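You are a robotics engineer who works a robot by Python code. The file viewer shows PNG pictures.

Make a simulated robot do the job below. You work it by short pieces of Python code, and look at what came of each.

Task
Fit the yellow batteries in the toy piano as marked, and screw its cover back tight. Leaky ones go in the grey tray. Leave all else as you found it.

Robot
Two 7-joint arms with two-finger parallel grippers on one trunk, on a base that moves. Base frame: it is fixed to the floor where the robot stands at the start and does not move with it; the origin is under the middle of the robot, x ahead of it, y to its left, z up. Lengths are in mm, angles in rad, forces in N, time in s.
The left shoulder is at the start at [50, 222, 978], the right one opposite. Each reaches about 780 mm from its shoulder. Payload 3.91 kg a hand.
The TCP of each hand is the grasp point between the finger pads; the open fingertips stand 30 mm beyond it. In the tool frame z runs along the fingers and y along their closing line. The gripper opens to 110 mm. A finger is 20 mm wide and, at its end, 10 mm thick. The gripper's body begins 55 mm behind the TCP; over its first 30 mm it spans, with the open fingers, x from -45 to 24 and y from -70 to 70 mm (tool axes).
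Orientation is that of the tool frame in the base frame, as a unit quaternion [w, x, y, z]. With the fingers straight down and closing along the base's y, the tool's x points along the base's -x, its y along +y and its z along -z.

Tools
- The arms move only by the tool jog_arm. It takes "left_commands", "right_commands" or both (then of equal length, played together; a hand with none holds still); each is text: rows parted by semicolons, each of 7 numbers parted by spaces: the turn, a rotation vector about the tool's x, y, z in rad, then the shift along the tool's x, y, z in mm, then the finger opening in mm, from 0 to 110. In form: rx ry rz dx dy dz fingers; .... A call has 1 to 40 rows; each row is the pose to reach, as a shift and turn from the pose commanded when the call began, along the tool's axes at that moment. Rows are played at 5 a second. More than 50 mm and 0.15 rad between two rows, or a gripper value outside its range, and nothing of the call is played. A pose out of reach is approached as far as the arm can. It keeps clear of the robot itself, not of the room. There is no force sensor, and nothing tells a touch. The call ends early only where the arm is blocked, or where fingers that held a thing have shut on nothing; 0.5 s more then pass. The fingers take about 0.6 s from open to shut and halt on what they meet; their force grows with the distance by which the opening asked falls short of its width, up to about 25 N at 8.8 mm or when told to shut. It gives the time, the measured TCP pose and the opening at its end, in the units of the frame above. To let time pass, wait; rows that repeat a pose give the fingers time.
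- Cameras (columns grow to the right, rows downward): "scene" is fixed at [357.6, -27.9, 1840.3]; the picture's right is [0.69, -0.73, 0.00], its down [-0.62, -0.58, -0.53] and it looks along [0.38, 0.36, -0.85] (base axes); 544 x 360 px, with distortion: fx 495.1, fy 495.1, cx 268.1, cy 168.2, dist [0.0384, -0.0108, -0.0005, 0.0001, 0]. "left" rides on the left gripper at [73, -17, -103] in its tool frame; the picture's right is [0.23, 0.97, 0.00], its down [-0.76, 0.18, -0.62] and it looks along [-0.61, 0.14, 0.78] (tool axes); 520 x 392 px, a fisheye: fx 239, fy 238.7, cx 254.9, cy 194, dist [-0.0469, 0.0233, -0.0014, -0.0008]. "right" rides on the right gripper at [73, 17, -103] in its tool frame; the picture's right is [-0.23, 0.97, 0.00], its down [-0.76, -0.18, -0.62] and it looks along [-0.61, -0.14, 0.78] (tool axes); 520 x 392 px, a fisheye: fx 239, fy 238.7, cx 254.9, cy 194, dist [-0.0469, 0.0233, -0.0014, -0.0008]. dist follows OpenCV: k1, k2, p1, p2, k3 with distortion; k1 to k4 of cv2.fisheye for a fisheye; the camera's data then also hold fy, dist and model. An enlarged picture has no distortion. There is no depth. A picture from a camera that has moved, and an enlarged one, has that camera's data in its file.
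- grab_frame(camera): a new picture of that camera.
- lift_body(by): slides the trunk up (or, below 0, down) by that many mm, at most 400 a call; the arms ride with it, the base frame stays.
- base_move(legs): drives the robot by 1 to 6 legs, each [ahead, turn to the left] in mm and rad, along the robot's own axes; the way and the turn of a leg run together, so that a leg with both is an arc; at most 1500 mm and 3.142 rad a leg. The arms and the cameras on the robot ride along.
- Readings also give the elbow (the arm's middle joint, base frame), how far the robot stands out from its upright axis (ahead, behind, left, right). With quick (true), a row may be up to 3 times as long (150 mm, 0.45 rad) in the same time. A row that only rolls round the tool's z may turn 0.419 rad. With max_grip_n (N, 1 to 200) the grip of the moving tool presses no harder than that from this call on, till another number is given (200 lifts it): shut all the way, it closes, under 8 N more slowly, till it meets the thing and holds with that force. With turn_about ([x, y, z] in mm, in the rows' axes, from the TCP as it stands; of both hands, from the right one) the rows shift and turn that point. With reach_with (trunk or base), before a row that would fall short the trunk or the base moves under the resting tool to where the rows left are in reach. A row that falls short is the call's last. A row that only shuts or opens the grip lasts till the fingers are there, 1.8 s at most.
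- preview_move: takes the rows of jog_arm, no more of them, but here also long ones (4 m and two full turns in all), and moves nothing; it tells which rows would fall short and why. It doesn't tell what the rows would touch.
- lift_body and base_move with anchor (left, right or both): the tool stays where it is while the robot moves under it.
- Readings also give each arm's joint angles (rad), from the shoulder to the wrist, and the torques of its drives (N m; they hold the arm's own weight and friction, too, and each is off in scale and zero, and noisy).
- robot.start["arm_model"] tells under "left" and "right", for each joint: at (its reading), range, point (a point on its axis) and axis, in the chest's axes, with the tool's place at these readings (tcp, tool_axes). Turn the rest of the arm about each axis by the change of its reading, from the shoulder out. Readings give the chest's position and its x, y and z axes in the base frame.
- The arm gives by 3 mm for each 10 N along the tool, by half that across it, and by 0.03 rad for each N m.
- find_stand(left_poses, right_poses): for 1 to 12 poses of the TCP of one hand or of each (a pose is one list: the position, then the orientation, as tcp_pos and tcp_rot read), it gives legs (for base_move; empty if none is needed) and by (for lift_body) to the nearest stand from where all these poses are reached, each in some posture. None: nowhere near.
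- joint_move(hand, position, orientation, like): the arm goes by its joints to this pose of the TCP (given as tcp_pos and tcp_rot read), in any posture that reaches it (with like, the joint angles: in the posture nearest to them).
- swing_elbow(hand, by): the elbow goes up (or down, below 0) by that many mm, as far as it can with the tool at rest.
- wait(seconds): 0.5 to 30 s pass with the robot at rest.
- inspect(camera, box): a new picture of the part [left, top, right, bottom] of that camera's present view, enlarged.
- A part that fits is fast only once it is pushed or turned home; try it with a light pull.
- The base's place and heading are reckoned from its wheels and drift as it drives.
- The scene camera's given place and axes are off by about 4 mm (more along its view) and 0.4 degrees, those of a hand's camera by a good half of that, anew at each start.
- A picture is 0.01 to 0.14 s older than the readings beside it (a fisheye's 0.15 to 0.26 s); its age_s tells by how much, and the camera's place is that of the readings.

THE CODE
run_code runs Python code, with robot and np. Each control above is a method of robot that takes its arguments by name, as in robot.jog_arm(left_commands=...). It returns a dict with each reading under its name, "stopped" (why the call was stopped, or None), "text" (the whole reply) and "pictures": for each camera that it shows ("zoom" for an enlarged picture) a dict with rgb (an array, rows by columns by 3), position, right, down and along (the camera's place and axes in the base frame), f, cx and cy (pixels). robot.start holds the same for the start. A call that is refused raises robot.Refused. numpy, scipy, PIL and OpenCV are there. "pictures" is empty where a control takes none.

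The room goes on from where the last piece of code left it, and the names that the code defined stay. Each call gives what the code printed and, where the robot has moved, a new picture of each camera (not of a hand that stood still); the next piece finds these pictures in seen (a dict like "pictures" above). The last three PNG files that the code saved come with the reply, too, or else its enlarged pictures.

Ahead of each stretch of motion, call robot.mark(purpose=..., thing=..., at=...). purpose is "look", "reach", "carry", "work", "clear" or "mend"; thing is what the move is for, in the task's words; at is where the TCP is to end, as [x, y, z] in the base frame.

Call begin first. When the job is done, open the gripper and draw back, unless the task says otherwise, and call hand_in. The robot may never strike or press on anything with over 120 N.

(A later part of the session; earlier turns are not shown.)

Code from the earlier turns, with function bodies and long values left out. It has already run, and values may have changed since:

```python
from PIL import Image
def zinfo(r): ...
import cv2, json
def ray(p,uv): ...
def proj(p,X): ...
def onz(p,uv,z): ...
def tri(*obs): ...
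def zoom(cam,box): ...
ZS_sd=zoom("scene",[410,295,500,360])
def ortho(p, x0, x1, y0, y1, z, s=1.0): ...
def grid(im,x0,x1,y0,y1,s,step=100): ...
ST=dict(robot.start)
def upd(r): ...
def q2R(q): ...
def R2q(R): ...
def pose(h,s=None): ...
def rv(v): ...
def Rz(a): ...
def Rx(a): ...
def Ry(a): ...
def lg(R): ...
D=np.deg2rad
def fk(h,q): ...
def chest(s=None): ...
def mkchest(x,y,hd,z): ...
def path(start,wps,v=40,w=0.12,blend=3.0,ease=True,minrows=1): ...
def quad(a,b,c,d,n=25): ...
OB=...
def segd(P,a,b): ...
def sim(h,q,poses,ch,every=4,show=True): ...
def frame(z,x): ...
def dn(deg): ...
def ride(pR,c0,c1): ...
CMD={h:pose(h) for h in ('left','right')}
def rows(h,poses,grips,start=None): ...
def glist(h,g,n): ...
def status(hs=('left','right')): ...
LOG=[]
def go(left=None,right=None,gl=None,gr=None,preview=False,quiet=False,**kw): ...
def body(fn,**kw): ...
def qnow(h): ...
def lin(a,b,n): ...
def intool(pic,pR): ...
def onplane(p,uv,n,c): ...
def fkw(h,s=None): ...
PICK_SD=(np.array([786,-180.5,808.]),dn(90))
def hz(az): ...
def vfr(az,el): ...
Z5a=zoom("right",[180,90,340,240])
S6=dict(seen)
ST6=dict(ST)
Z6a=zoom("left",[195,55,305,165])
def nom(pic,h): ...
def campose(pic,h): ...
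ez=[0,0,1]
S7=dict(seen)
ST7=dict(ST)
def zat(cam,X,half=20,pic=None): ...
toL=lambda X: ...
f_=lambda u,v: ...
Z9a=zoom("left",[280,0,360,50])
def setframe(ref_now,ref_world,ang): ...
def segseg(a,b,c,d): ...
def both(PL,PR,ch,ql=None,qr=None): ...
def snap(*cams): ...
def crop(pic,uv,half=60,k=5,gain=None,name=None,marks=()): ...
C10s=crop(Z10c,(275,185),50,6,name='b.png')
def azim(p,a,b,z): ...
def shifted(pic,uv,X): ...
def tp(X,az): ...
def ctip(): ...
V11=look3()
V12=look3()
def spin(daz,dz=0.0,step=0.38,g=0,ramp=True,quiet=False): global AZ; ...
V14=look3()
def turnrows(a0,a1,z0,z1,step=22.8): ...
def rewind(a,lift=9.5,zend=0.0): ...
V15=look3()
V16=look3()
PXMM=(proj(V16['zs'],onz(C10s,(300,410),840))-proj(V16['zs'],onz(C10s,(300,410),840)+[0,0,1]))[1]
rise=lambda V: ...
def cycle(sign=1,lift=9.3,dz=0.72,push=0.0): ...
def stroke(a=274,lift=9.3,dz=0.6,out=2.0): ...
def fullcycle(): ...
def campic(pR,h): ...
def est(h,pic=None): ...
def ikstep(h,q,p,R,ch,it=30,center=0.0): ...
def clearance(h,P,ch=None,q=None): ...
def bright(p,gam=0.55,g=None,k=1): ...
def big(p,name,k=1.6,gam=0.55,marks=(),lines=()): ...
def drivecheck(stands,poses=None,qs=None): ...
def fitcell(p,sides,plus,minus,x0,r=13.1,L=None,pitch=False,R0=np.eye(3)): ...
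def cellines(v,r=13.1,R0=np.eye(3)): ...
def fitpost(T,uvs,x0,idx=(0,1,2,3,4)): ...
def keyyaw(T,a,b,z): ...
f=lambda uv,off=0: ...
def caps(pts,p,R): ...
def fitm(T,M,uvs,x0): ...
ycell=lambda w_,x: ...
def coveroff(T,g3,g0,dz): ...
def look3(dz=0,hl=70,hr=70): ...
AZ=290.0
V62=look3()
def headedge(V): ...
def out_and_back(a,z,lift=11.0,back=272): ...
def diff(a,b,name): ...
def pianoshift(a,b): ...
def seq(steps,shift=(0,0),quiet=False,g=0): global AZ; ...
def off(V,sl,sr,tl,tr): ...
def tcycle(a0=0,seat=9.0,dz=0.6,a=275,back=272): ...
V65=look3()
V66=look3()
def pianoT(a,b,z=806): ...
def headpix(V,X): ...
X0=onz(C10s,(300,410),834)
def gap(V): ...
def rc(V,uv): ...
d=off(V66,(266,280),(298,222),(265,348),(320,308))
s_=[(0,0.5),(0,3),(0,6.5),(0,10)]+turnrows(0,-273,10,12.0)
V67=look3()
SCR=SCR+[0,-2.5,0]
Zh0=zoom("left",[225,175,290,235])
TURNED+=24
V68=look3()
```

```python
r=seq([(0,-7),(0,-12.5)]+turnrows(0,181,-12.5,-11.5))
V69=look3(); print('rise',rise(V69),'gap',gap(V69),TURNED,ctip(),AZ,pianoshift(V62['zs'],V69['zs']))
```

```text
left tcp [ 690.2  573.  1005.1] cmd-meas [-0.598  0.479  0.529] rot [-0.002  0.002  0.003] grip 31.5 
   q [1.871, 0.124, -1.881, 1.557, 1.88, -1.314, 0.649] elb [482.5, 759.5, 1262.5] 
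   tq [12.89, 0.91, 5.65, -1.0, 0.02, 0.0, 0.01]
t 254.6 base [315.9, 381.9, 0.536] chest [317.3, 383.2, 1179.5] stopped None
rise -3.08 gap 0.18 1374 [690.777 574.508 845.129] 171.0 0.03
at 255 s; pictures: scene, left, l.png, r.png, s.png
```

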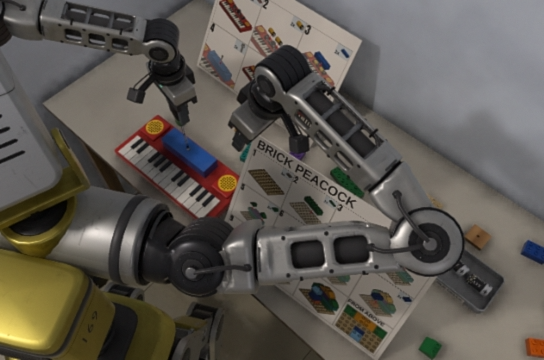

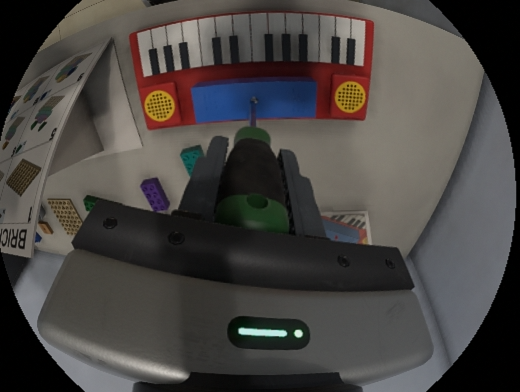

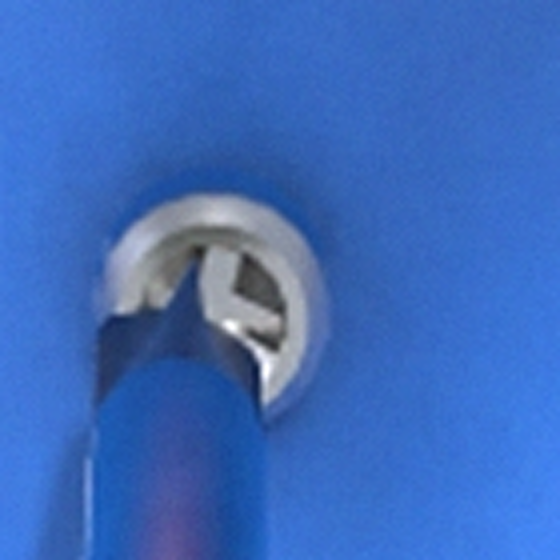

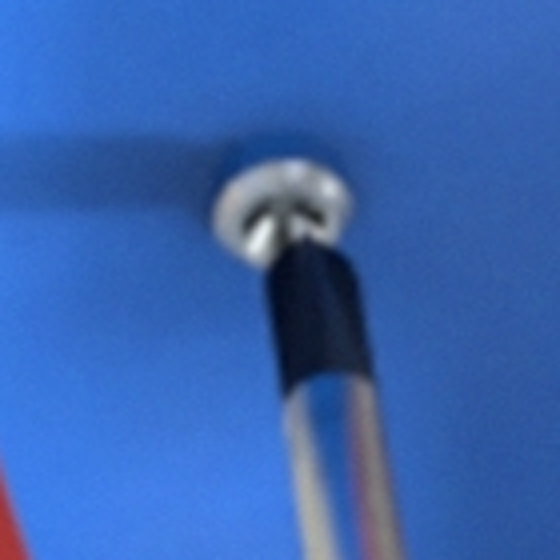

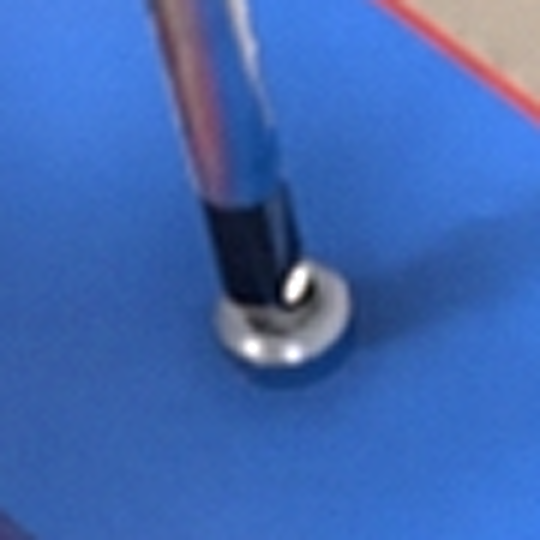

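```python
d=off(V69,(213,315),(284,222),(180,335),(313,276))
r=seq([(0,-0.5),(0,1),(0,4),(0,7.5),(0,10.5)],shift=-0.85*d[:2])
V70=look3(); print('rise',rise(V70),'gap',gap(V70),TURNED,ctip(),AZ,pianoshift(V62['zs'],V70['zs']))
```

```text
tip-head [-1.352 -1.364  7.25 ]
left tcp [692.4 573.8 998.3] cmd-meas [-1.649  0.838 -3.171] rot [-0.004  0.002  0.007] grip 31.5 
   q [1.855, 0.122, -1.887, 1.55, 1.868, -1.307, 0.642] elb [483.0, 762.2, 1257.9] 
   tq [9.88, 0.11, 3.73, -0.83, -0.17, 0.12, 0.09]
t 255.8 base [315.9, 381.9, 0.536] chest [316.8, 383.0, 1179.7] stopped None
rise -3.1 gap 0.14 1374 [691.927 575.667 834.629] 171.0 0.04
at 256 s; pictures: scene, left, l.png, r.png, s.png
```

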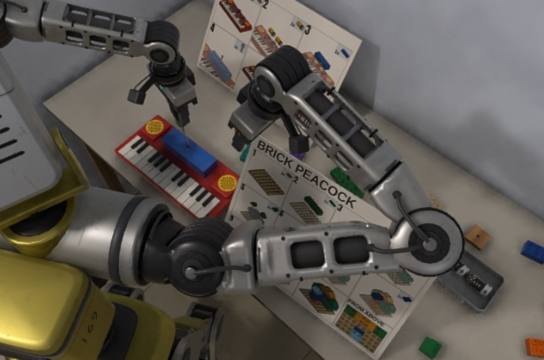

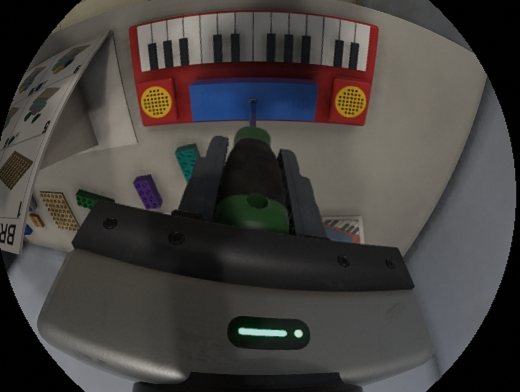

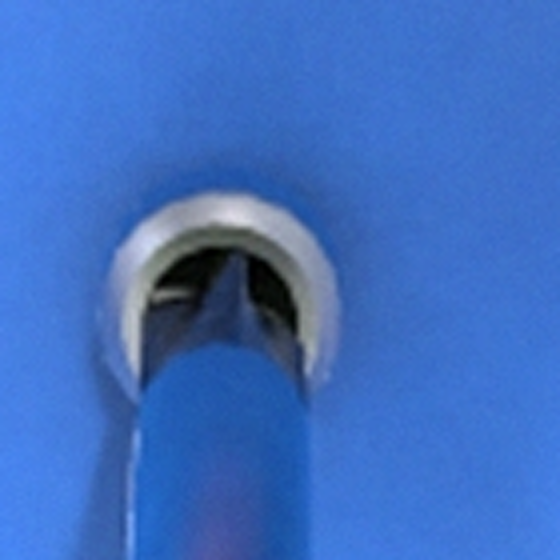

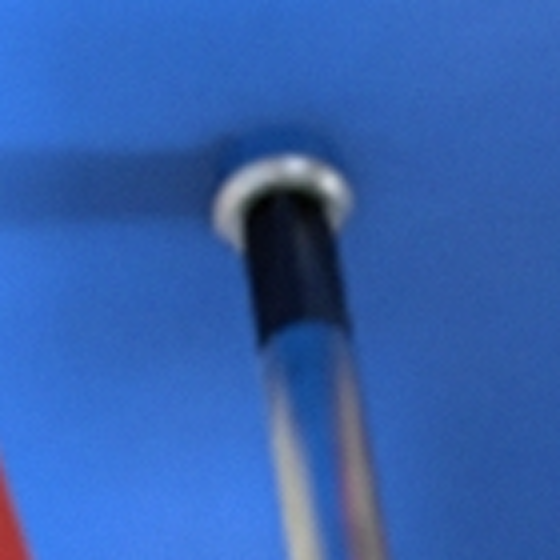

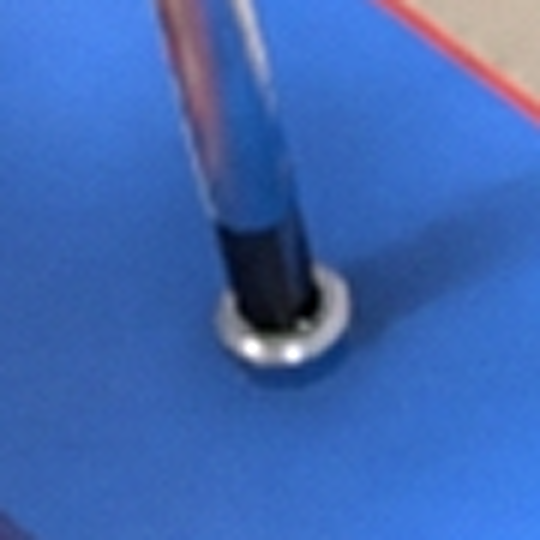

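```python
r=seq([(-5,1.2),(-17,2.0),(-30,2.2),(-43,2.3),(-54,2.3),(-60,2.3)]); TURNED+=60
V71=look3(); print('rise',rise(V71),'gap',gap(V71),TURNED,ctip(),AZ,pianoshift(V62['zs'],V71['zs']))
```

```text
left tcp [691.1 575.4 999.1] cmd-meas [-0.652  0.77  -6.271] rot [0.001 0.004 0.001] grip 31.5 
   q [1.789, 0.145, -1.803, 1.55, 1.792, -1.379, -0.386] elb [485.5, 770.1, 1240.4] 
   tq [8.37, -0.03, 1.95, 0.14, -0.18, 0.21, 0.03]
t 257.5 base [315.9, 381.9, 0.536] chest [316.6, 382.8, 1179.3] stopped None
rise -3.18 gap 0.02 1434 [691.927 575.667 832.329] 111.0 0.02
at 257 s; pictures: scene, left, l.png, r.png, s.png
```

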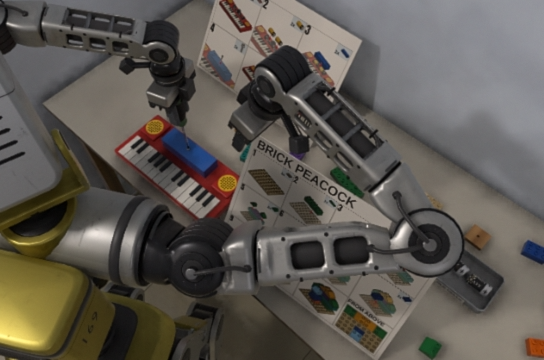

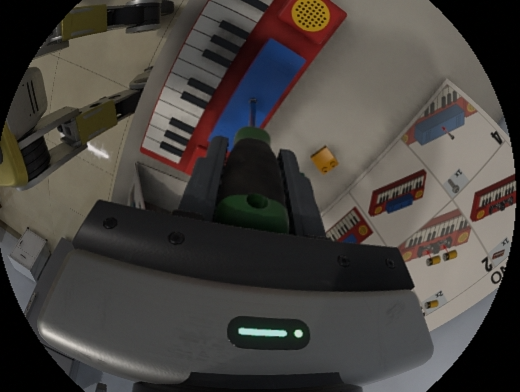

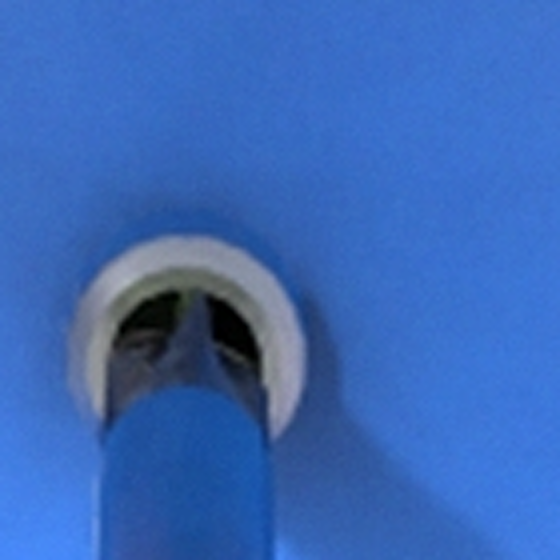

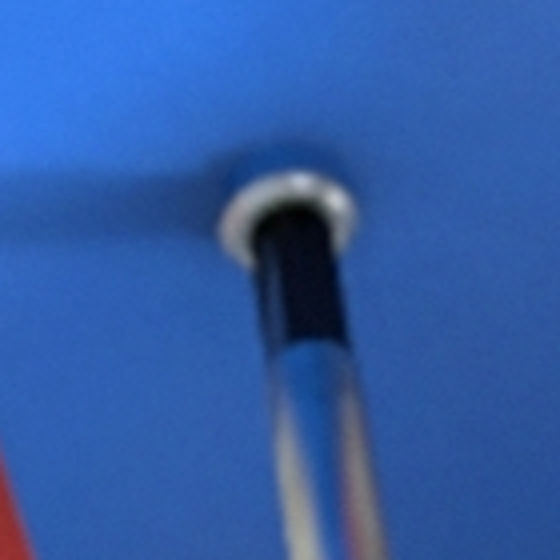

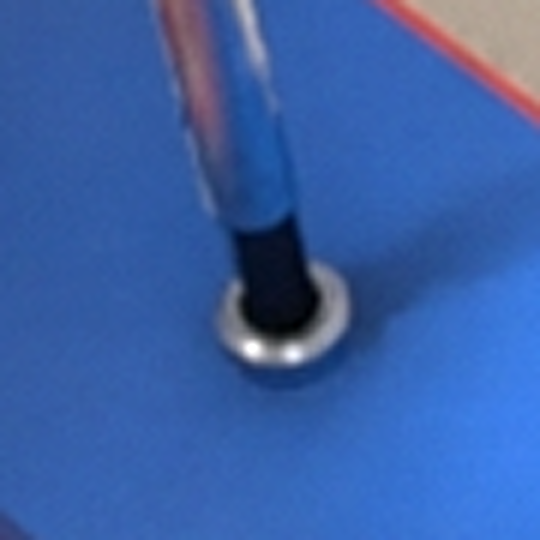

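```python
r=seq([(-4,0),(-13,0),(-23,0),(-30,0)]); TURNED+=30
V72=look3(); print('rise',rise(V72),'gap',gap(V72),TURNED,ctip(),AZ,pianoshift(V62['zs'],V72['zs']))
```

```text
left tcp [692.  575.9 999.5] cmd-meas [-1.102  0.942 -6.671] rot [ 0.007 -0.002 -0.01 ] grip 31.5 
   q [1.756, 0.154, -1.77, 1.543, 1.768, -1.405, -0.902] elb [484.9, 770.9, 1230.2] 
   tq [8.84, -0.77, 2.0, 0.12, -0.47, 0.06, -0.15]
t 258.7 base [315.9, 381.9, 0.536] chest [316.5, 382.3, 1181.0] stopped None
rise -3.16 gap -0.18 1464 [691.927 575.667 832.329] 81.0 0.06
at 259 s; pictures: scene, left, l.png, r.png, s.png
```

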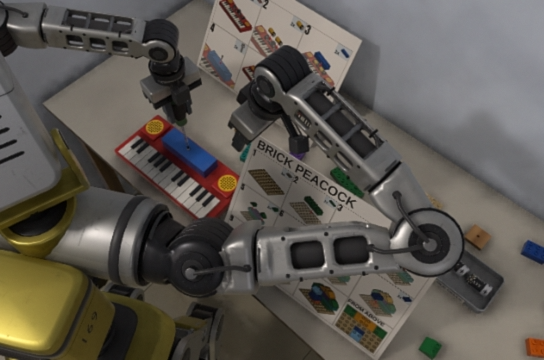

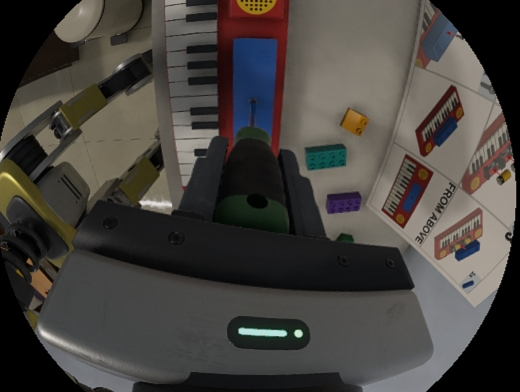

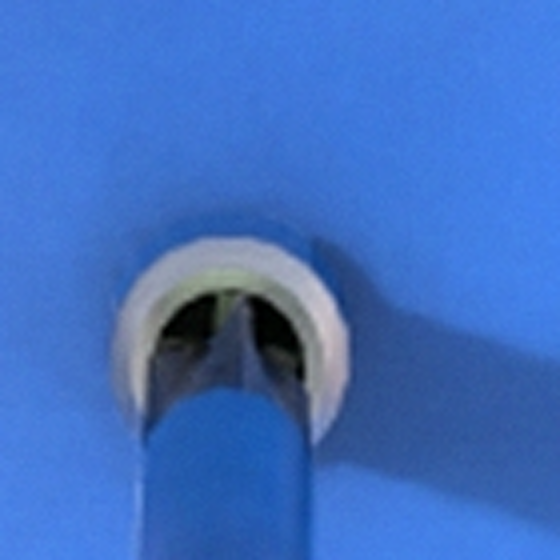

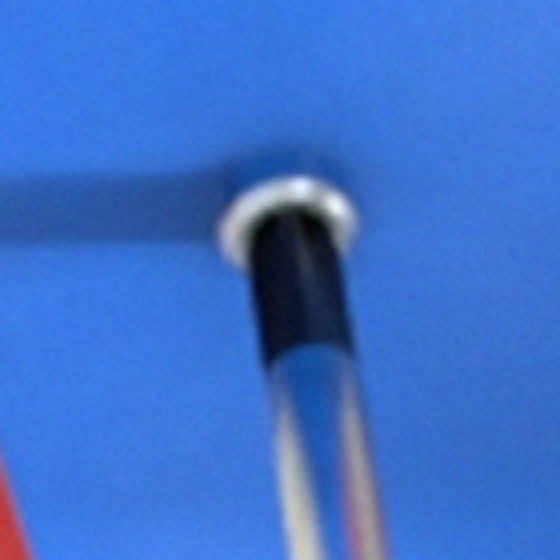

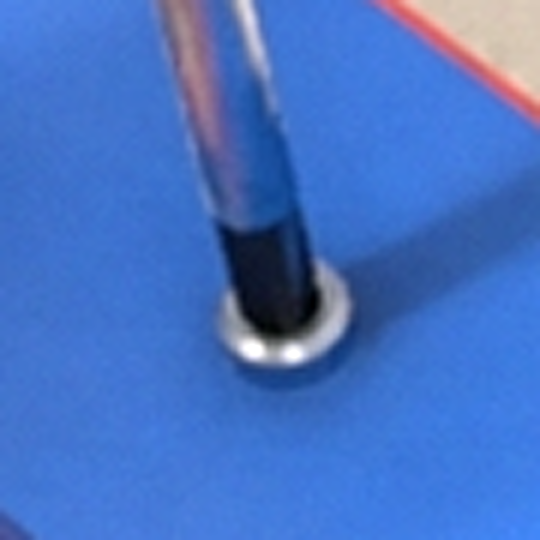

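```python
Zh1=zoom("left",[225,175,290,235])
V=V72; print('blades',azim(V['l'],(149,358),(310,384),838))
r=seq([(-2,0.3),(-5,0.3)]); TURNED+=5
V73=look3(); print('rise',rise(V73),'gap',gap(V73),TURNED,ctip(),AZ,pianoshift(V62['zs'],V73['zs']))
Zh2=zoom("left",[225,175,290,235]); Image.fromarray(np.hstack([bright(Zh0),bright(Zh1),bright(Zh2)])).save('r.png')
```

```text
blades -3.984958008131678
left tcp [691.9 575.1 999.1] cmd-meas [-0.896  1.827 -6.571] rot [ 0.002  0.001 -0.008] grip 31.5 
   q [1.773, 0.147, -1.785, 1.545, 1.778, -1.395, -0.986] elb [482.9, 768.7, 1234.6] 
   tq [8.65, -0.39, 2.02, -0.21, -0.44, 0.15, -0.22]
t 259.4 base [315.9, 381.9, 0.536] chest [316.6, 382.5, 1178.9] stopped None
rise -3.16 gap -0.13 1469 [691.927 575.667 832.029] 76.0 0.04
at 259 s; pictures: scene, left, l.png, s.png, r.png
```

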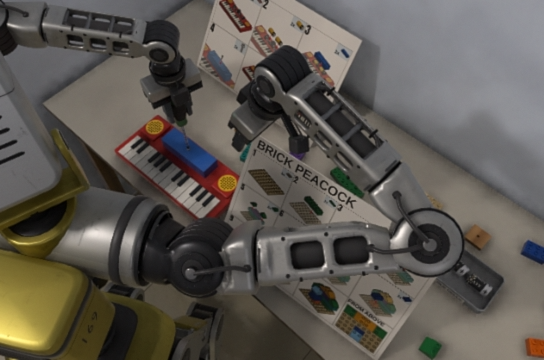

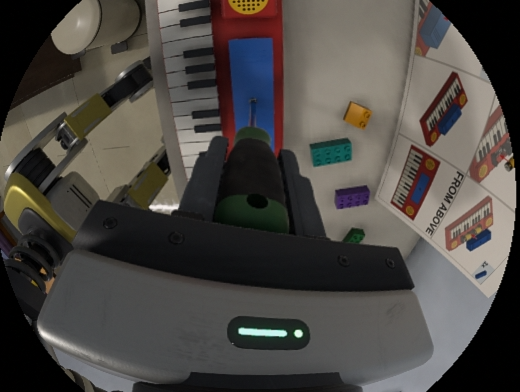

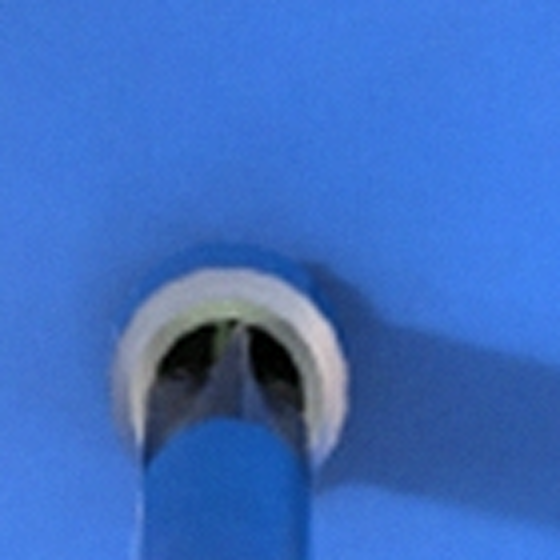

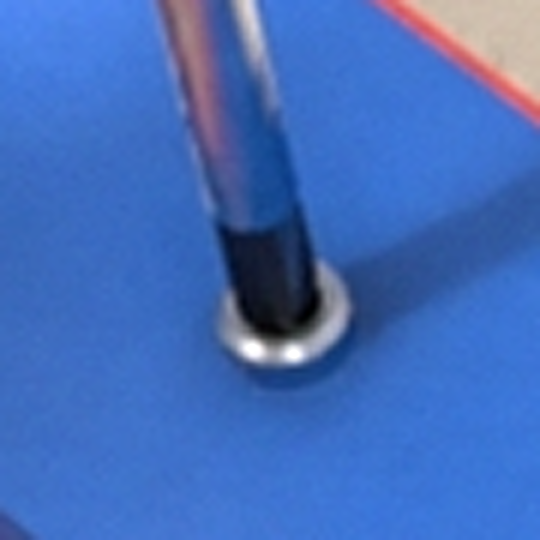

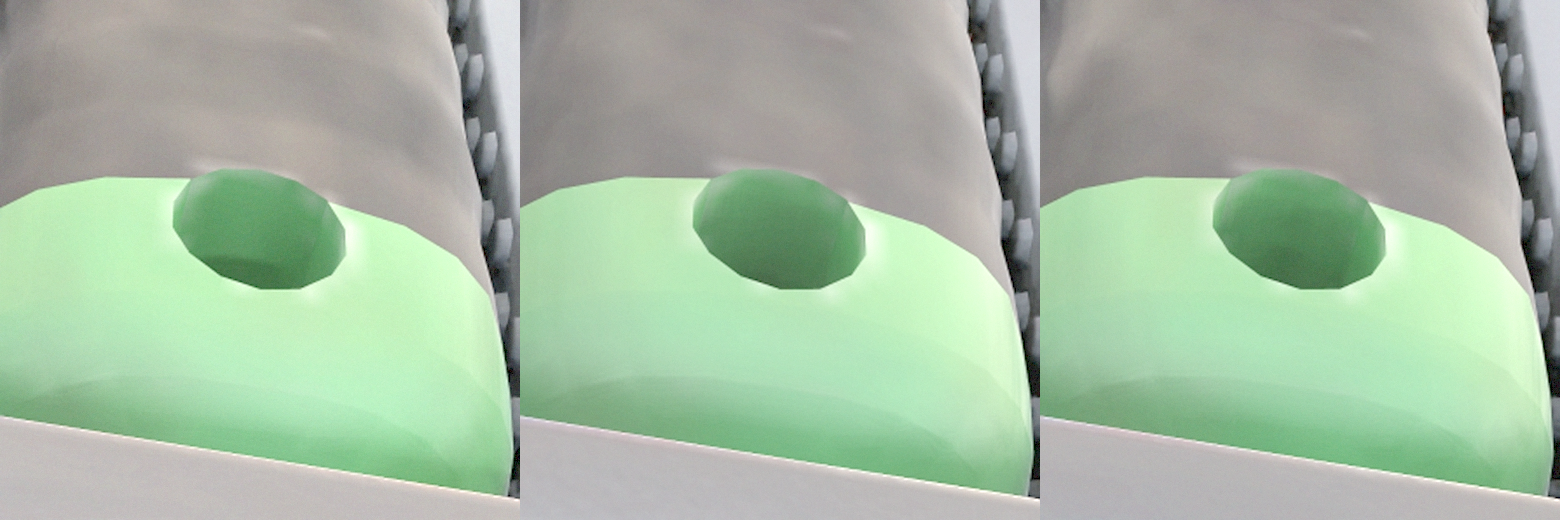

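```python
c7=chest(ST7); cN=chest()
L7=campose(S7['left'],'left'); L7=((L7[0]+pose('left',ST7)[0])/2,L7[1]); R7=pose('right',ST7); R7=((R7[0]+pose('right',ST6)[0]+campose(S6['right'],'right')[0])/3,R7[1])
dz=np.array([0,10,-25.])
HL=ride(L7,c7,cN); HL=(HL[0]+dz,HL[1]); HR=ride(R7,c7,cN); HR=(HR[0]+dz,HR[1]); print(HL[0],HR[0])
PRE=(HR[0]+HR[1]@[4,0,-62],HR[1])
p0=CMD['left'][0]
PL=[(p0+[0,0,4],dn(77.5)),(p0+[0,0,10],dn(77.5))]+path((p0+[0,0,10],dn(77.5)),[(p0+[0,0,45],dn(78),20),(HL[0]+[25,35,-40],dn(100)@rv(lg(dn(100).T@HL[1])*0.5)),HL],blend=2.5,v=34)
PR=[CMD['right']]*6+path(CMD['right'],[PRE],v=25)
a=clearance('left',PL); b=clearance('right',PR+[HR]); both(PL,PR,cN)
if min(a,b)>15 and go(left=PL,right=PR,preview=True):
    robot.mark(purpose="carry",thing="screwdriver",at=HL[0].tolist())
    r=go(left=PL,right=PR,gr=52)
    S74=snap('left','right')
    B74r=big(nom(zoom('right',[180,70,340,240]),'right'),'a.png',1.4); B74l=big(nom(zoom('left',[170,70,340,240]),'left'),'b.png',1.4)
    Z74s=zoom("scene",[145,120,235,180]); Image.fromarray(Z74s['rgb']).resize((1088,720),Image.BICUBIC).save('c.png')
```

```text
[ 604.679  622.444 1190.139] [ 615.733  584.744 1165.59 ]
clearance (82, 'wall', 'upper', 13) end q [ 1.93  0.75 -1.46  1.83  2.31 -1.34 -0.57] elbow [ 335.  871. 1262.] err 0.0
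clearance (63, 'peacock', 'fing', 0) end q [ 2.15  0.7  -1.79  2.16  1.93 -0.6   0.12] elbow [ 738.  169. 1307.] err 0.0
arm-arm (14, 'fing', 'fing', 17) (14, 'fing', 'fing', 17)
18 rows: every row is in reach
left tcp [ 604.8  623.4 1188. ] cmd-meas [-0.121 -0.956  2.139] rot [ 0.    -0.001  0.002] grip 31.5 
   q [1.915, 0.754, -1.459, 1.841, 2.304, -1.332, -0.572] elb [336.6, 873.8, 1260.9] 
   tq [10.95, -1.71, 5.91, -1.56, 0.48, 0.55, 0.04]
right tcp [ 630.4  535.3 1200.5] cmd-meas [-0.81   1.301  1.835] rot [-0.003 -0.003  0.003] grip 51.4 
   q [2.159, 0.902, -1.67, 2.208, 2.084, -0.773, -0.009] elb [728.6, 114.1, 1290.1] 
   tq [8.65, -1.43, 4.67, -2.73, -0.03, 0.83, -0.09]
t 263.3 base [315.9, 381.9, 0.536] chest [317.4, 383.1, 1180.5] stopped None
at 263 s; pictures: scene, right, left, a.png, b.png, c.png
```

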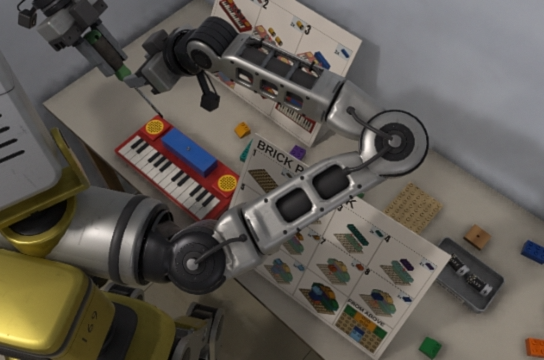

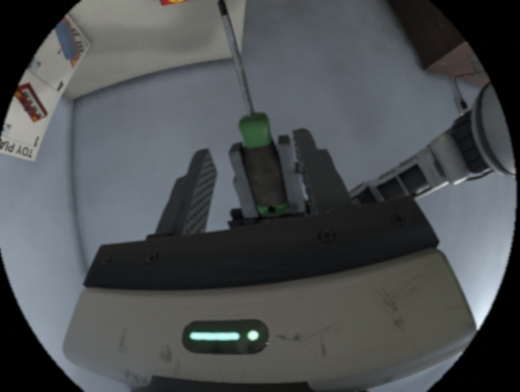

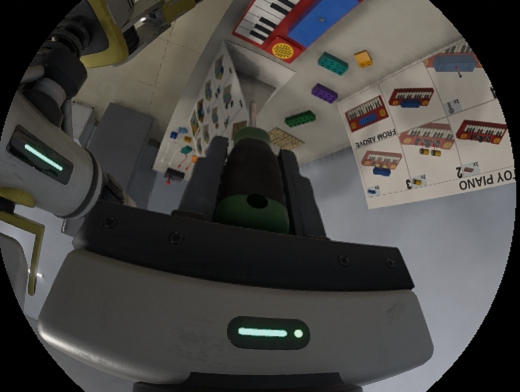

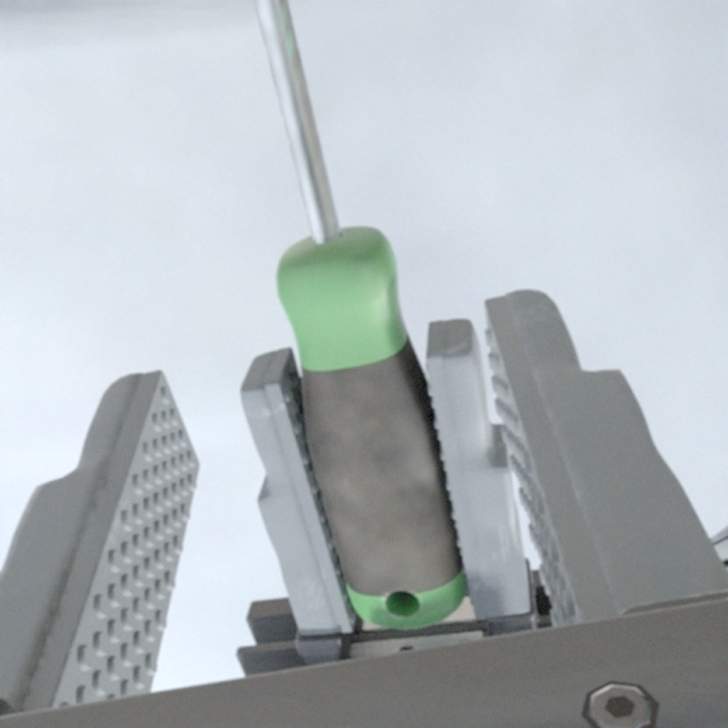

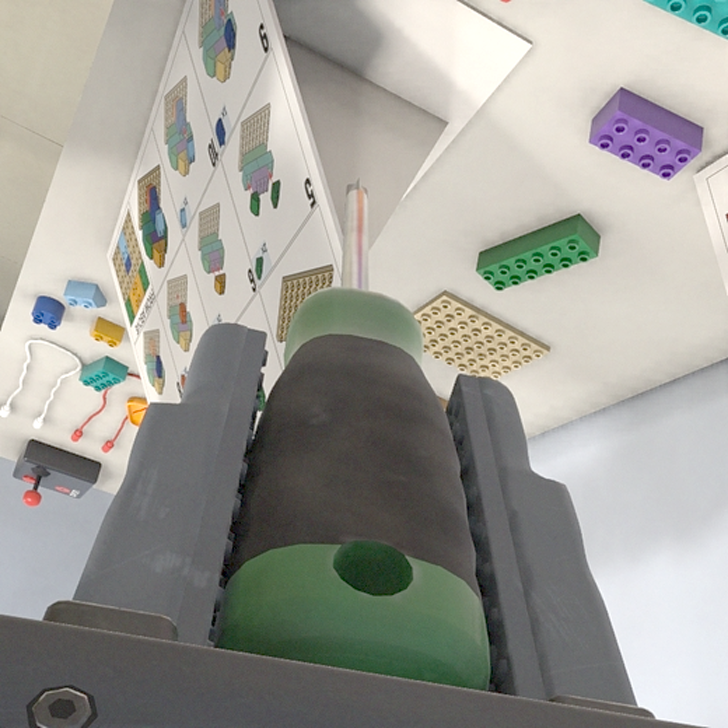

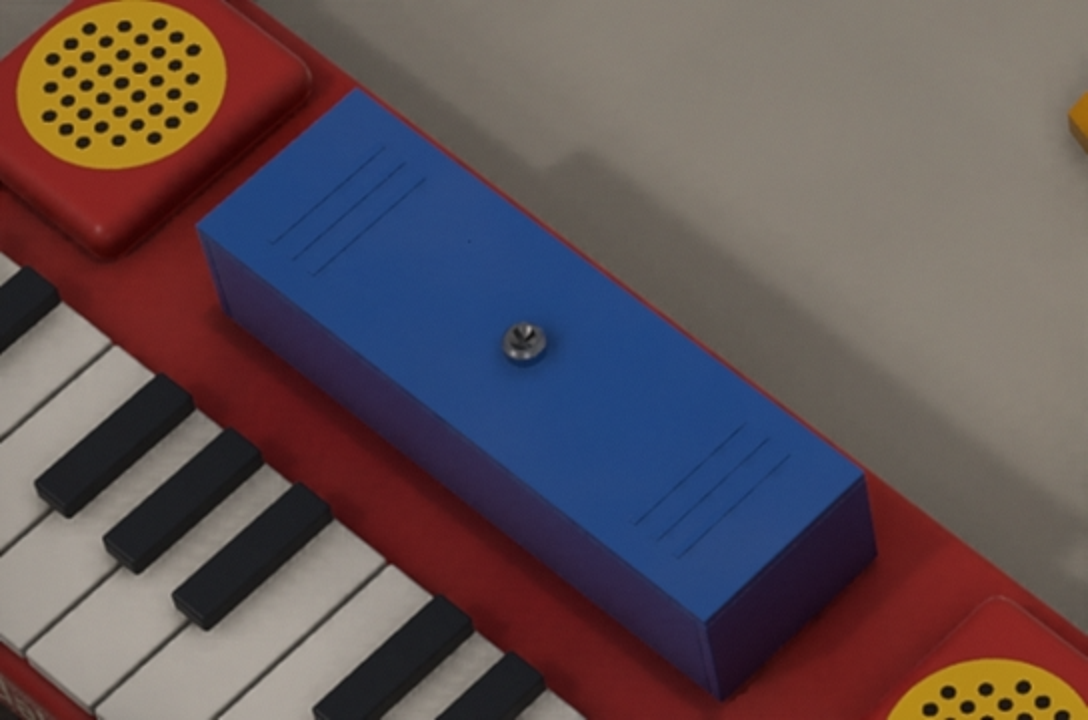

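```python
Zf=zoom('left',[305,0,345,30]); X=onz(Zf,proj(Zf,SCR+[0,0,4]),840)
im=ortho(Zf,X[0]-12,X[0]+12,X[1]-12,X[1]+12,840,20); S_=onz(Z9a,(303,123),839); im0=ortho(Z9a,S_[0]-12,S_[0]+12,S_[1]-12,S_[1]+12,839,20)
Image.fromarray(np.clip(np.hstack([im0[:480,:480],im[:480,:480]])*1.8,0,255).astype(np.uint8)).save('a.png')
Tr=nom(Z5a,'right')
def sect(T,a,b,z): A,B=onplane(T,a,ez,z),onplane(T,b,ez,z); return np.round((A+B)/2,2),round(np.linalg.norm(A-B),2)
for z in (17,20): print('orig',sect(Tr,(164,255),(294,222),z),sect(Tr,(193,340),(306,315),z),onplane(Tr,(221,213),ez,z))
for z in (78,81,84): print('now',sect(B74r,(278,285),(394,255),z),sect(B74r,(301,366),(409,336),z),onplane(B74r,(327,240),ez,z),'left tips',onplane(B74r,(291,348),ez,z+10),onplane(B74r,(430,322),ez,z+10))
eR=est('right',S74['right']); eL=est('left',S74['left']); print(eR[1].T@(eL[0]+eL[1]@[-1,0,60]-eR[0]), R7[1].T@(L7[0]+L7[1]@[-1,0,60]-R7[0]))
```

```text
orig (array([ 9.86, -0.45, 17.  ]), np.float64(26.6)) (array([-12.05,  -1.22,  17.  ]), np.float64(25.22)) [15.529 -0.418 17.   ]
orig (array([ 8.28, -0.89, 20.  ]), np.float64(27.26)) (array([-14.18,  -1.67,  20.  ]), np.float64(25.85)) [14.092 -0.853 20.   ]
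now (array([ 4.15,  0.11, 78.  ]), np.float64(25.09)) (array([-14.76,  -0.01,  78.  ]), np.float64(24.96)) [10.698 -0.106 78.   ] left tips [-15.46 -15.2   88.  ] [-16.424  17.492  88.   ]
now (array([ 3.01, -0.17, 81.  ]), np.float64(25.51)) (array([-16.21,  -0.3 ,  81.  ]), np.float64(25.38)) [ 9.665 -0.39  81.   ] left tips [-16.85  -15.706  91.   ] [-17.829  17.5    91.   ]
now (array([ 1.87, -0.45, 84.  ]), np.float64(25.93)) (array([-17.67,  -0.58,  84.  ]), np.float64(25.79)) [ 8.633 -0.673 84.   ] left tips [-18.239 -16.212  94.   ] [-19.234  17.508  94.   ]
[10.527  0.267 82.438] [15.874 -0.118 17.609]
at 263 s; pictures: a.png
```

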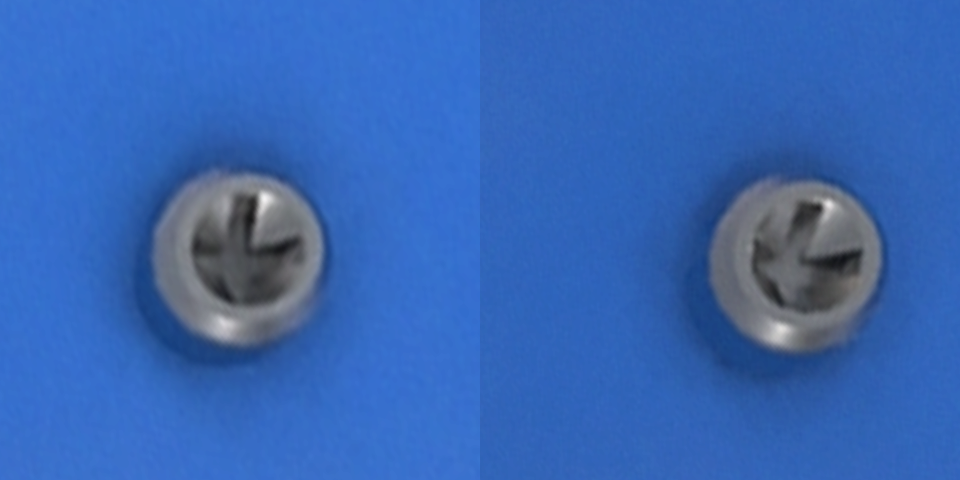

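```python
p0,R0=CMD['right']; T=(p0+R0@[-5.0,0,64],R0)
robot.mark(purpose="reach",thing="screwdriver",at=T[0].tolist())
P=path(CMD['right'],[T],v=18,blend=2); n=len(P)
r=go(right=P+[P[-1]],gr=lin(52,42,n)+[0])
Z75=zoom("right",[180,90,340,240]); Image.fromarray(np.hstack([bright(Z5a),bright(Z75)])).save('a.png')
```

```text
right tcp [ 615.6  585.1 1165.7] cmd-meas [-0.47   1.735 -0.627] rot [ 0.001 -0.003  0.001] grip 26.2 
   q [2.128, 0.709, -1.777, 2.166, 1.908, -0.613, 0.138] elb [738.5, 168.1, 1302.9] 
   tq [8.75, -0.3, 5.16, -2.73, -0.02, 0.72, -0.15]
t 265.6 base [315.9, 381.9, 0.536] chest [317.4, 383.2, 1180.4] stopped None
at 266 s; pictures: scene, right, a.png
```

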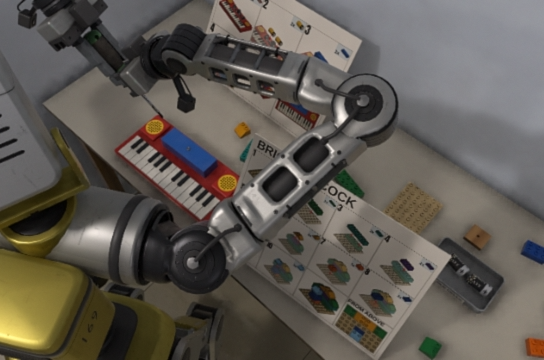

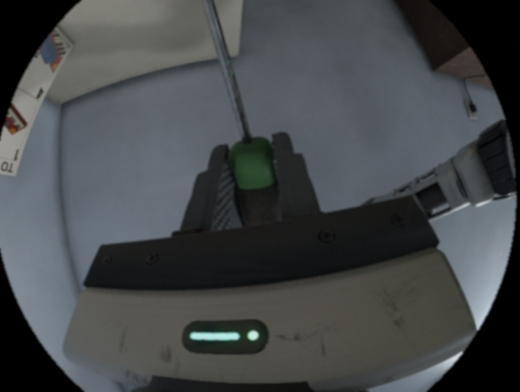

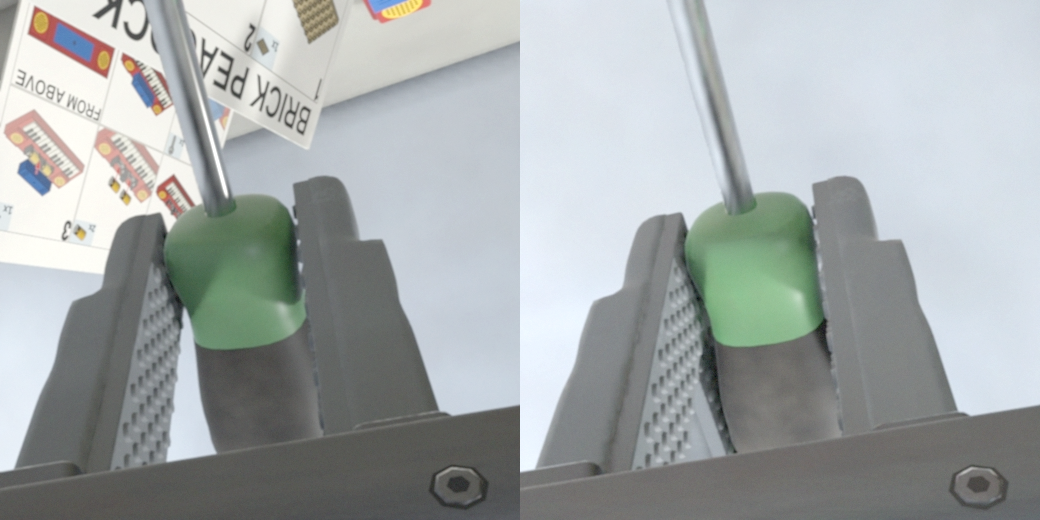

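```python
p0,R0=CMD['left']; E=(p0+R0@[25,0,-125],R0)
P=[CMD['left']]+path(CMD['left'],[(p0+R0@[0,0,-85],R0,26),E],v=30,blend=2)
if clearance('left',P)>15 and go(left=P,preview=True):
    robot.mark(purpose="clear",thing="screwdriver",at=E[0].tolist())
    r=go(left=P,gl=70)
    if drivecheck([(317,383,h) for h in (45,60,75,92)]+[(320,y,90) for y in (250,150,0)]+[(322,0,h) for h in (75,60,45,30,15,0)])>30 and ST['right_grip_width']>24:
        robot.mark(purpose="carry",thing="screwdriver",at=PICK_SD[0].tolist())
        r=body(robot.base_move,legs=[[0,D(59)],[-385,0],[0,D(-83)]])
        status()
        S76=snap('left','right')
        Z76=zat('left',np.array([738,-121,802.]),45,S76['left'])
```

```text
clearance (78, 'wall', 'upper', 6) end q [ 2.04  0.83 -1.38  1.55  2.43 -1.69 -0.71] elbow [ 304.  875. 1281.] err 0.0
8 rows: every row is in reach
left tcp [ 575.5  711.9 1276.2] cmd-meas [ 0.314 -0.556  0.619] rot [0.004 0.001 0.   ] grip 69.5 
   q [2.039, 0.829, -1.381, 1.546, 2.431, -1.693, -0.71] elb [303.9, 874.1, 1281.9] 
   tq [10.72, -2.53, 5.02, -1.14, 0.43, 0.39, 0.05]
t 268.0 base [316.0, 381.9, 0.536] chest [316.3, 383.9, 1179.7] stopped None
drive [(88, 'wall', 'left', 'cam', (317, 383, 60)), (94, 'wall', 'left', 'upper', (317, 383, 45)), (106, 'wall', 'left', 'fore', (317, 383, 75))]
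left tcp [ 695.2  216.  1276.5] cmd-meas [-0.719 -0.789  0.717] rot [ 0.002 -0.002  0.002] grip 69.5 
   q [2.035, 0.829, -1.377, 1.548, 2.428, -1.695, -0.709] elb [506.2, 470.9, 1277.4] 
   tq [10.47, -2.07, 5.03, -1.13, 0.48, 0.43, 0.05]
right tcp [ 685.9   83.8 1165.7] cmd-meas [-2.235  1.282 -0.206] rot [ 0.    -0.003 -0.001] grip 26.1 
   q [2.149, 0.705, -1.791, 2.161, 1.93, -0.604, 0.122] elb [641.6, -350.4, 1307.3] 
   tq [8.95, 0.2, 5.26, -2.54, -0.15, 0.95, -0.04]
t 276.8 base [327.1, 11.0, 0.151] chest [330.2, 10.6, 1180.1] stopped None
at 277 s; pictures: scene, right, left, 561_zoom.png
```

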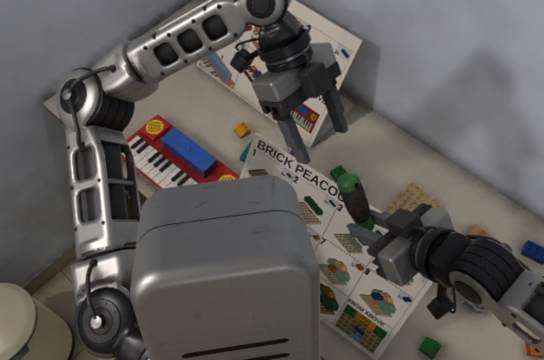

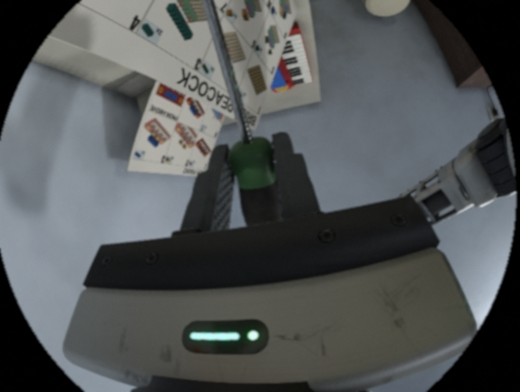

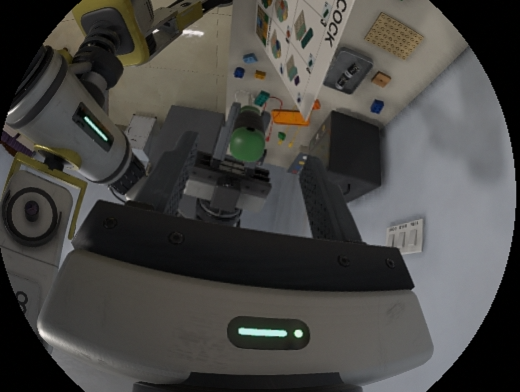

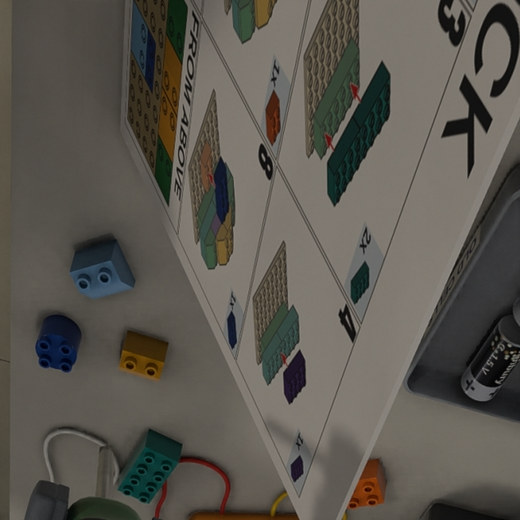

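```python
fc=onz(Z76,(121,123),778); o_=(fc-[632.8,-51.2,778]); print('sheet foot',fc,'offset',o_, 'teal',onz(Z76,(148,503),797)-onz(Z6a,(436,173),797))
o_=(o_+(onz(Z76,(148,503),797)-onz(Z6a,(436,173),797)))/2; o_[2]=0
setframe(np.array([738,-121])+o_[:2],(738,-121),0)
eR=est('right',S76['right']); CMD['right']=(eR[0],CMD['right'][1])
PUT=PICK_SD[0]+o_
P=path(CMD['right'],[(np.array([712,-90,1170.]),vfr(45,65)),(np.array([745,-200,1100.])+o_,dn(160)),(PUT+[-6,-35,160],dn(100)),(PUT+[0,-6,60],dn(90))],w=0.135)
tips=np.array([p+R@[120,0,20] for p,R in P]); tc=min(np.linalg.norm(OB['peacock']-t,axis=1).min() for t in tips); print('tip clearance',tc)
if clearance('right',P)>15 and tc>25 and go(right=P,preview=True):
    r=go(right=P)
    S77=snap('right'); E77=est('right',S77['right']); print(E77[0])
    Z77=zoom("right",[120,0,270,140])
```

```text
sheet foot [640.362 -46.244 778.   ] offset [7.562 4.956 0.   ] teal [11.65   9.141  0.   ]
tip clearance 52.946475962519116
clearance (36, 'peacock', 'cam', 28) end q [ 1.94  0.7  -2.54  1.77  1.78 -0.82  2.57] elbow [ 663. -349. 1250.] err 0.0
29 rows: every row is in reach
right tcp [ 797.6 -178.9  866.4] cmd-meas [-1.994 -0.551  1.6  ] rot [0.003 0.    0.003] grip 26.1 
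   q [1.679, 0.874, -2.135, 1.768, 1.545, -1.089, 2.601] elb [648.1, -385.9, 1190.4] 
   tq [11.8, -0.56, 5.42, 0.17, 0.08, -0.08, -0.05]
t 283.0 base [327.1, 11.0, 0.149] chest [330.4, 10.6, 1180.3] stopped None
[ 796.372 -179.277  866.562]
at 283 s; pictures: scene, right, 566_zoom.png
```

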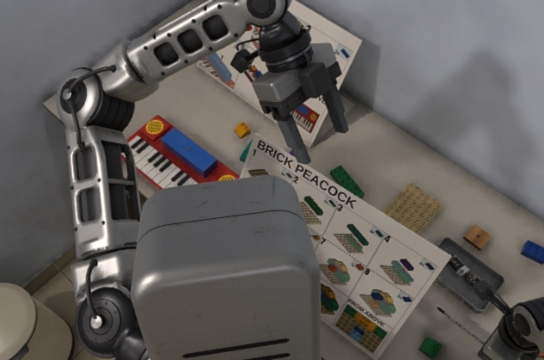

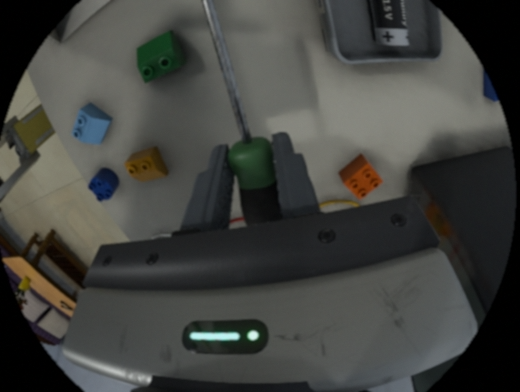

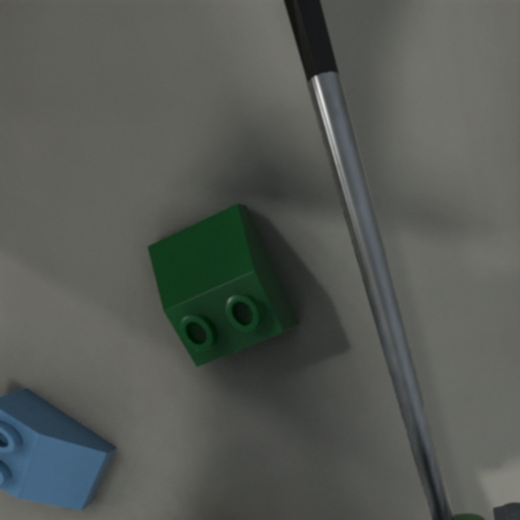

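```python
print(PUT, CMD['right'])
print(onz(Z77,(243,314),802))
print(PICK_SD)
status()
snap('scene','right')
```

```text
[ 795.606 -173.451  808.   ] (array([ 795.606, -179.451,  868.   ]), array([[-0.,  1.,  0.],
       [ 1.,  0.,  0.],
       [ 0.,  0., -1.]]))
[ 747.218 -106.619  802.   ]
(array([ 786. , -180.5,  808. ]), array([[ 0.,  1.,  0.],
       [ 1., -0.,  0.],
       [ 0.,  0., -1.]]))
left tcp [ 695.4  215.8 1276.3] cmd-meas [-0.919 -0.589  0.917] rot [ 0.002 -0.002  0.002] grip 69.5 
   q [2.033, 0.829, -1.377, 1.55, 2.428, -1.693, -0.709] elb [506.2, 470.9, 1277.4] 
   tq [10.2, -2.23, 5.02, -1.35, 0.5, 0.36, 0.05]
right tcp [ 797.6 -178.9  866.4] cmd-meas [-1.994 -0.551  1.6  ] rot [0.003 0.    0.003] grip 26.1 
   q [1.679, 0.874, -2.135, 1.768, 1.545, -1.089, 2.601] elb [648.1, -385.9, 1190.4] 
   tq [11.8, -0.56, 5.42, 0.17, 0.08, -0.08, -0.05]
t 283.0 base [327.1, 11.0, 0.149] chest [330.4, 10.6, 1180.3] stopped None
at 283 s; pictures: none, as the robot has not moved
```

```python
from PIL import Image
a=robot.grab_frame(camera='right')['pictures']['right']
b=robot.inspect(camera='scene',box=[380,270,520,360])['pictures']['zoom']
Image.fromarray(a['rgb']).resize((1040,784)).save('/tmp/a.png')
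Image.fromarray(b['rgb']).save('/tmp/b.png')
Image.fromarray(ZS_sd['rgb']).save('/tmp/c.png')
```

```text
at 283 s; pictures: a.png, b.png, c.png
```

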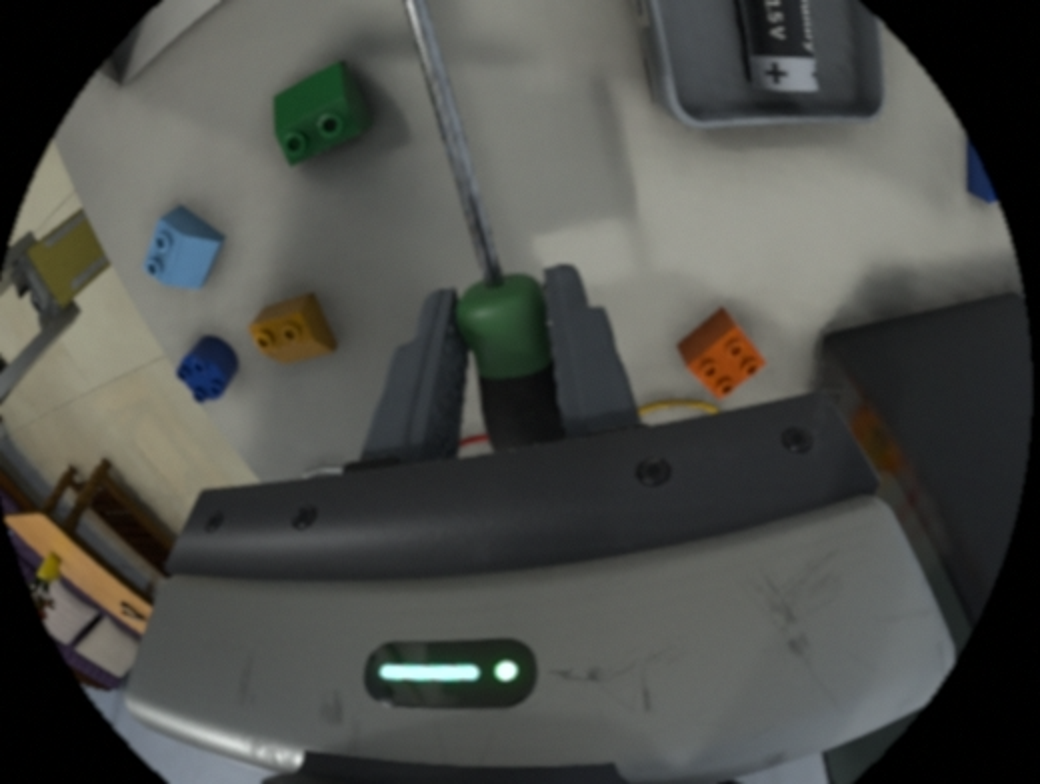

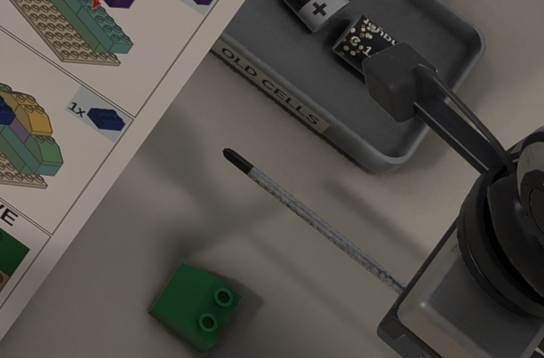

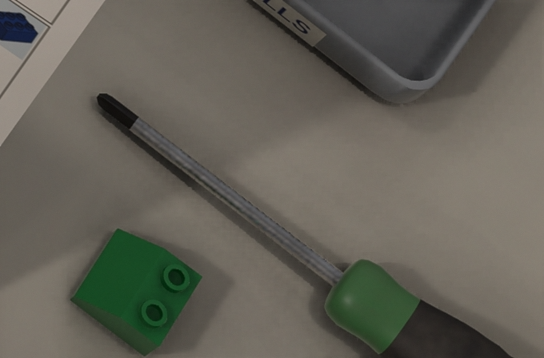

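```python
PUT=np.array([795.0,-168.0,808.0])
robot.mark(purpose="carry",thing="screwdriver",at=[float(x) for x in PUT+[0,0,2]])
r=go(right=path(CMD['right'],[(PUT+[0,0,15],dn(90),20),(PUT+[0,0,2.5],dn(90),8)],blend=2))
status()
```

```text
right tcp [ 792.6 -168.9  810.1] cmd-meas [2.4 0.9 0.4] rot [0.003 0.003 0.003] grip 26.1 
   q [1.538, 0.796, -2.14, 1.677, 1.471, -0.988, 2.639] elb [661.7, -366.2, 1163.3] 
   tq [9.45, -0.43, 4.1, 0.04, -0.07, 0.31, -0.08]
t 284.4 base [327.0, 11.0, 0.149] chest [330.6, 11.1, 1179.1] stopped None
left tcp [ 695.4  215.8 1276.4] cmd-meas [-0.919 -0.589  0.817] rot [ 0.002 -0.002  0.002] grip 69.5 
   q [2.035, 0.829, -1.377, 1.55, 2.428, -1.693, -0.709] elb [507.6, 469.7, 1278.6] 
   tq [9.74, -2.17, 5.02, -0.92, 0.44, 0.48, 0.05]
right tcp [ 792.6 -168.9  810.1] cmd-meas [2.4 0.9 0.4] rot [0.003 0.003 0.003] grip 26.1 
   q [1.538, 0.796, -2.14, 1.677, 1.471, -0.988, 2.639] elb [661.7, -366.2, 1163.3] 
   tq [9.45, -0.43, 4.1, 0.04, -0.07, 0.31, -0.08]
t 284.4 base [327.0, 11.0, 0.149] chest [330.6, 11.1, 1179.1] stopped None
at 284 s; pictures: scene, right
```

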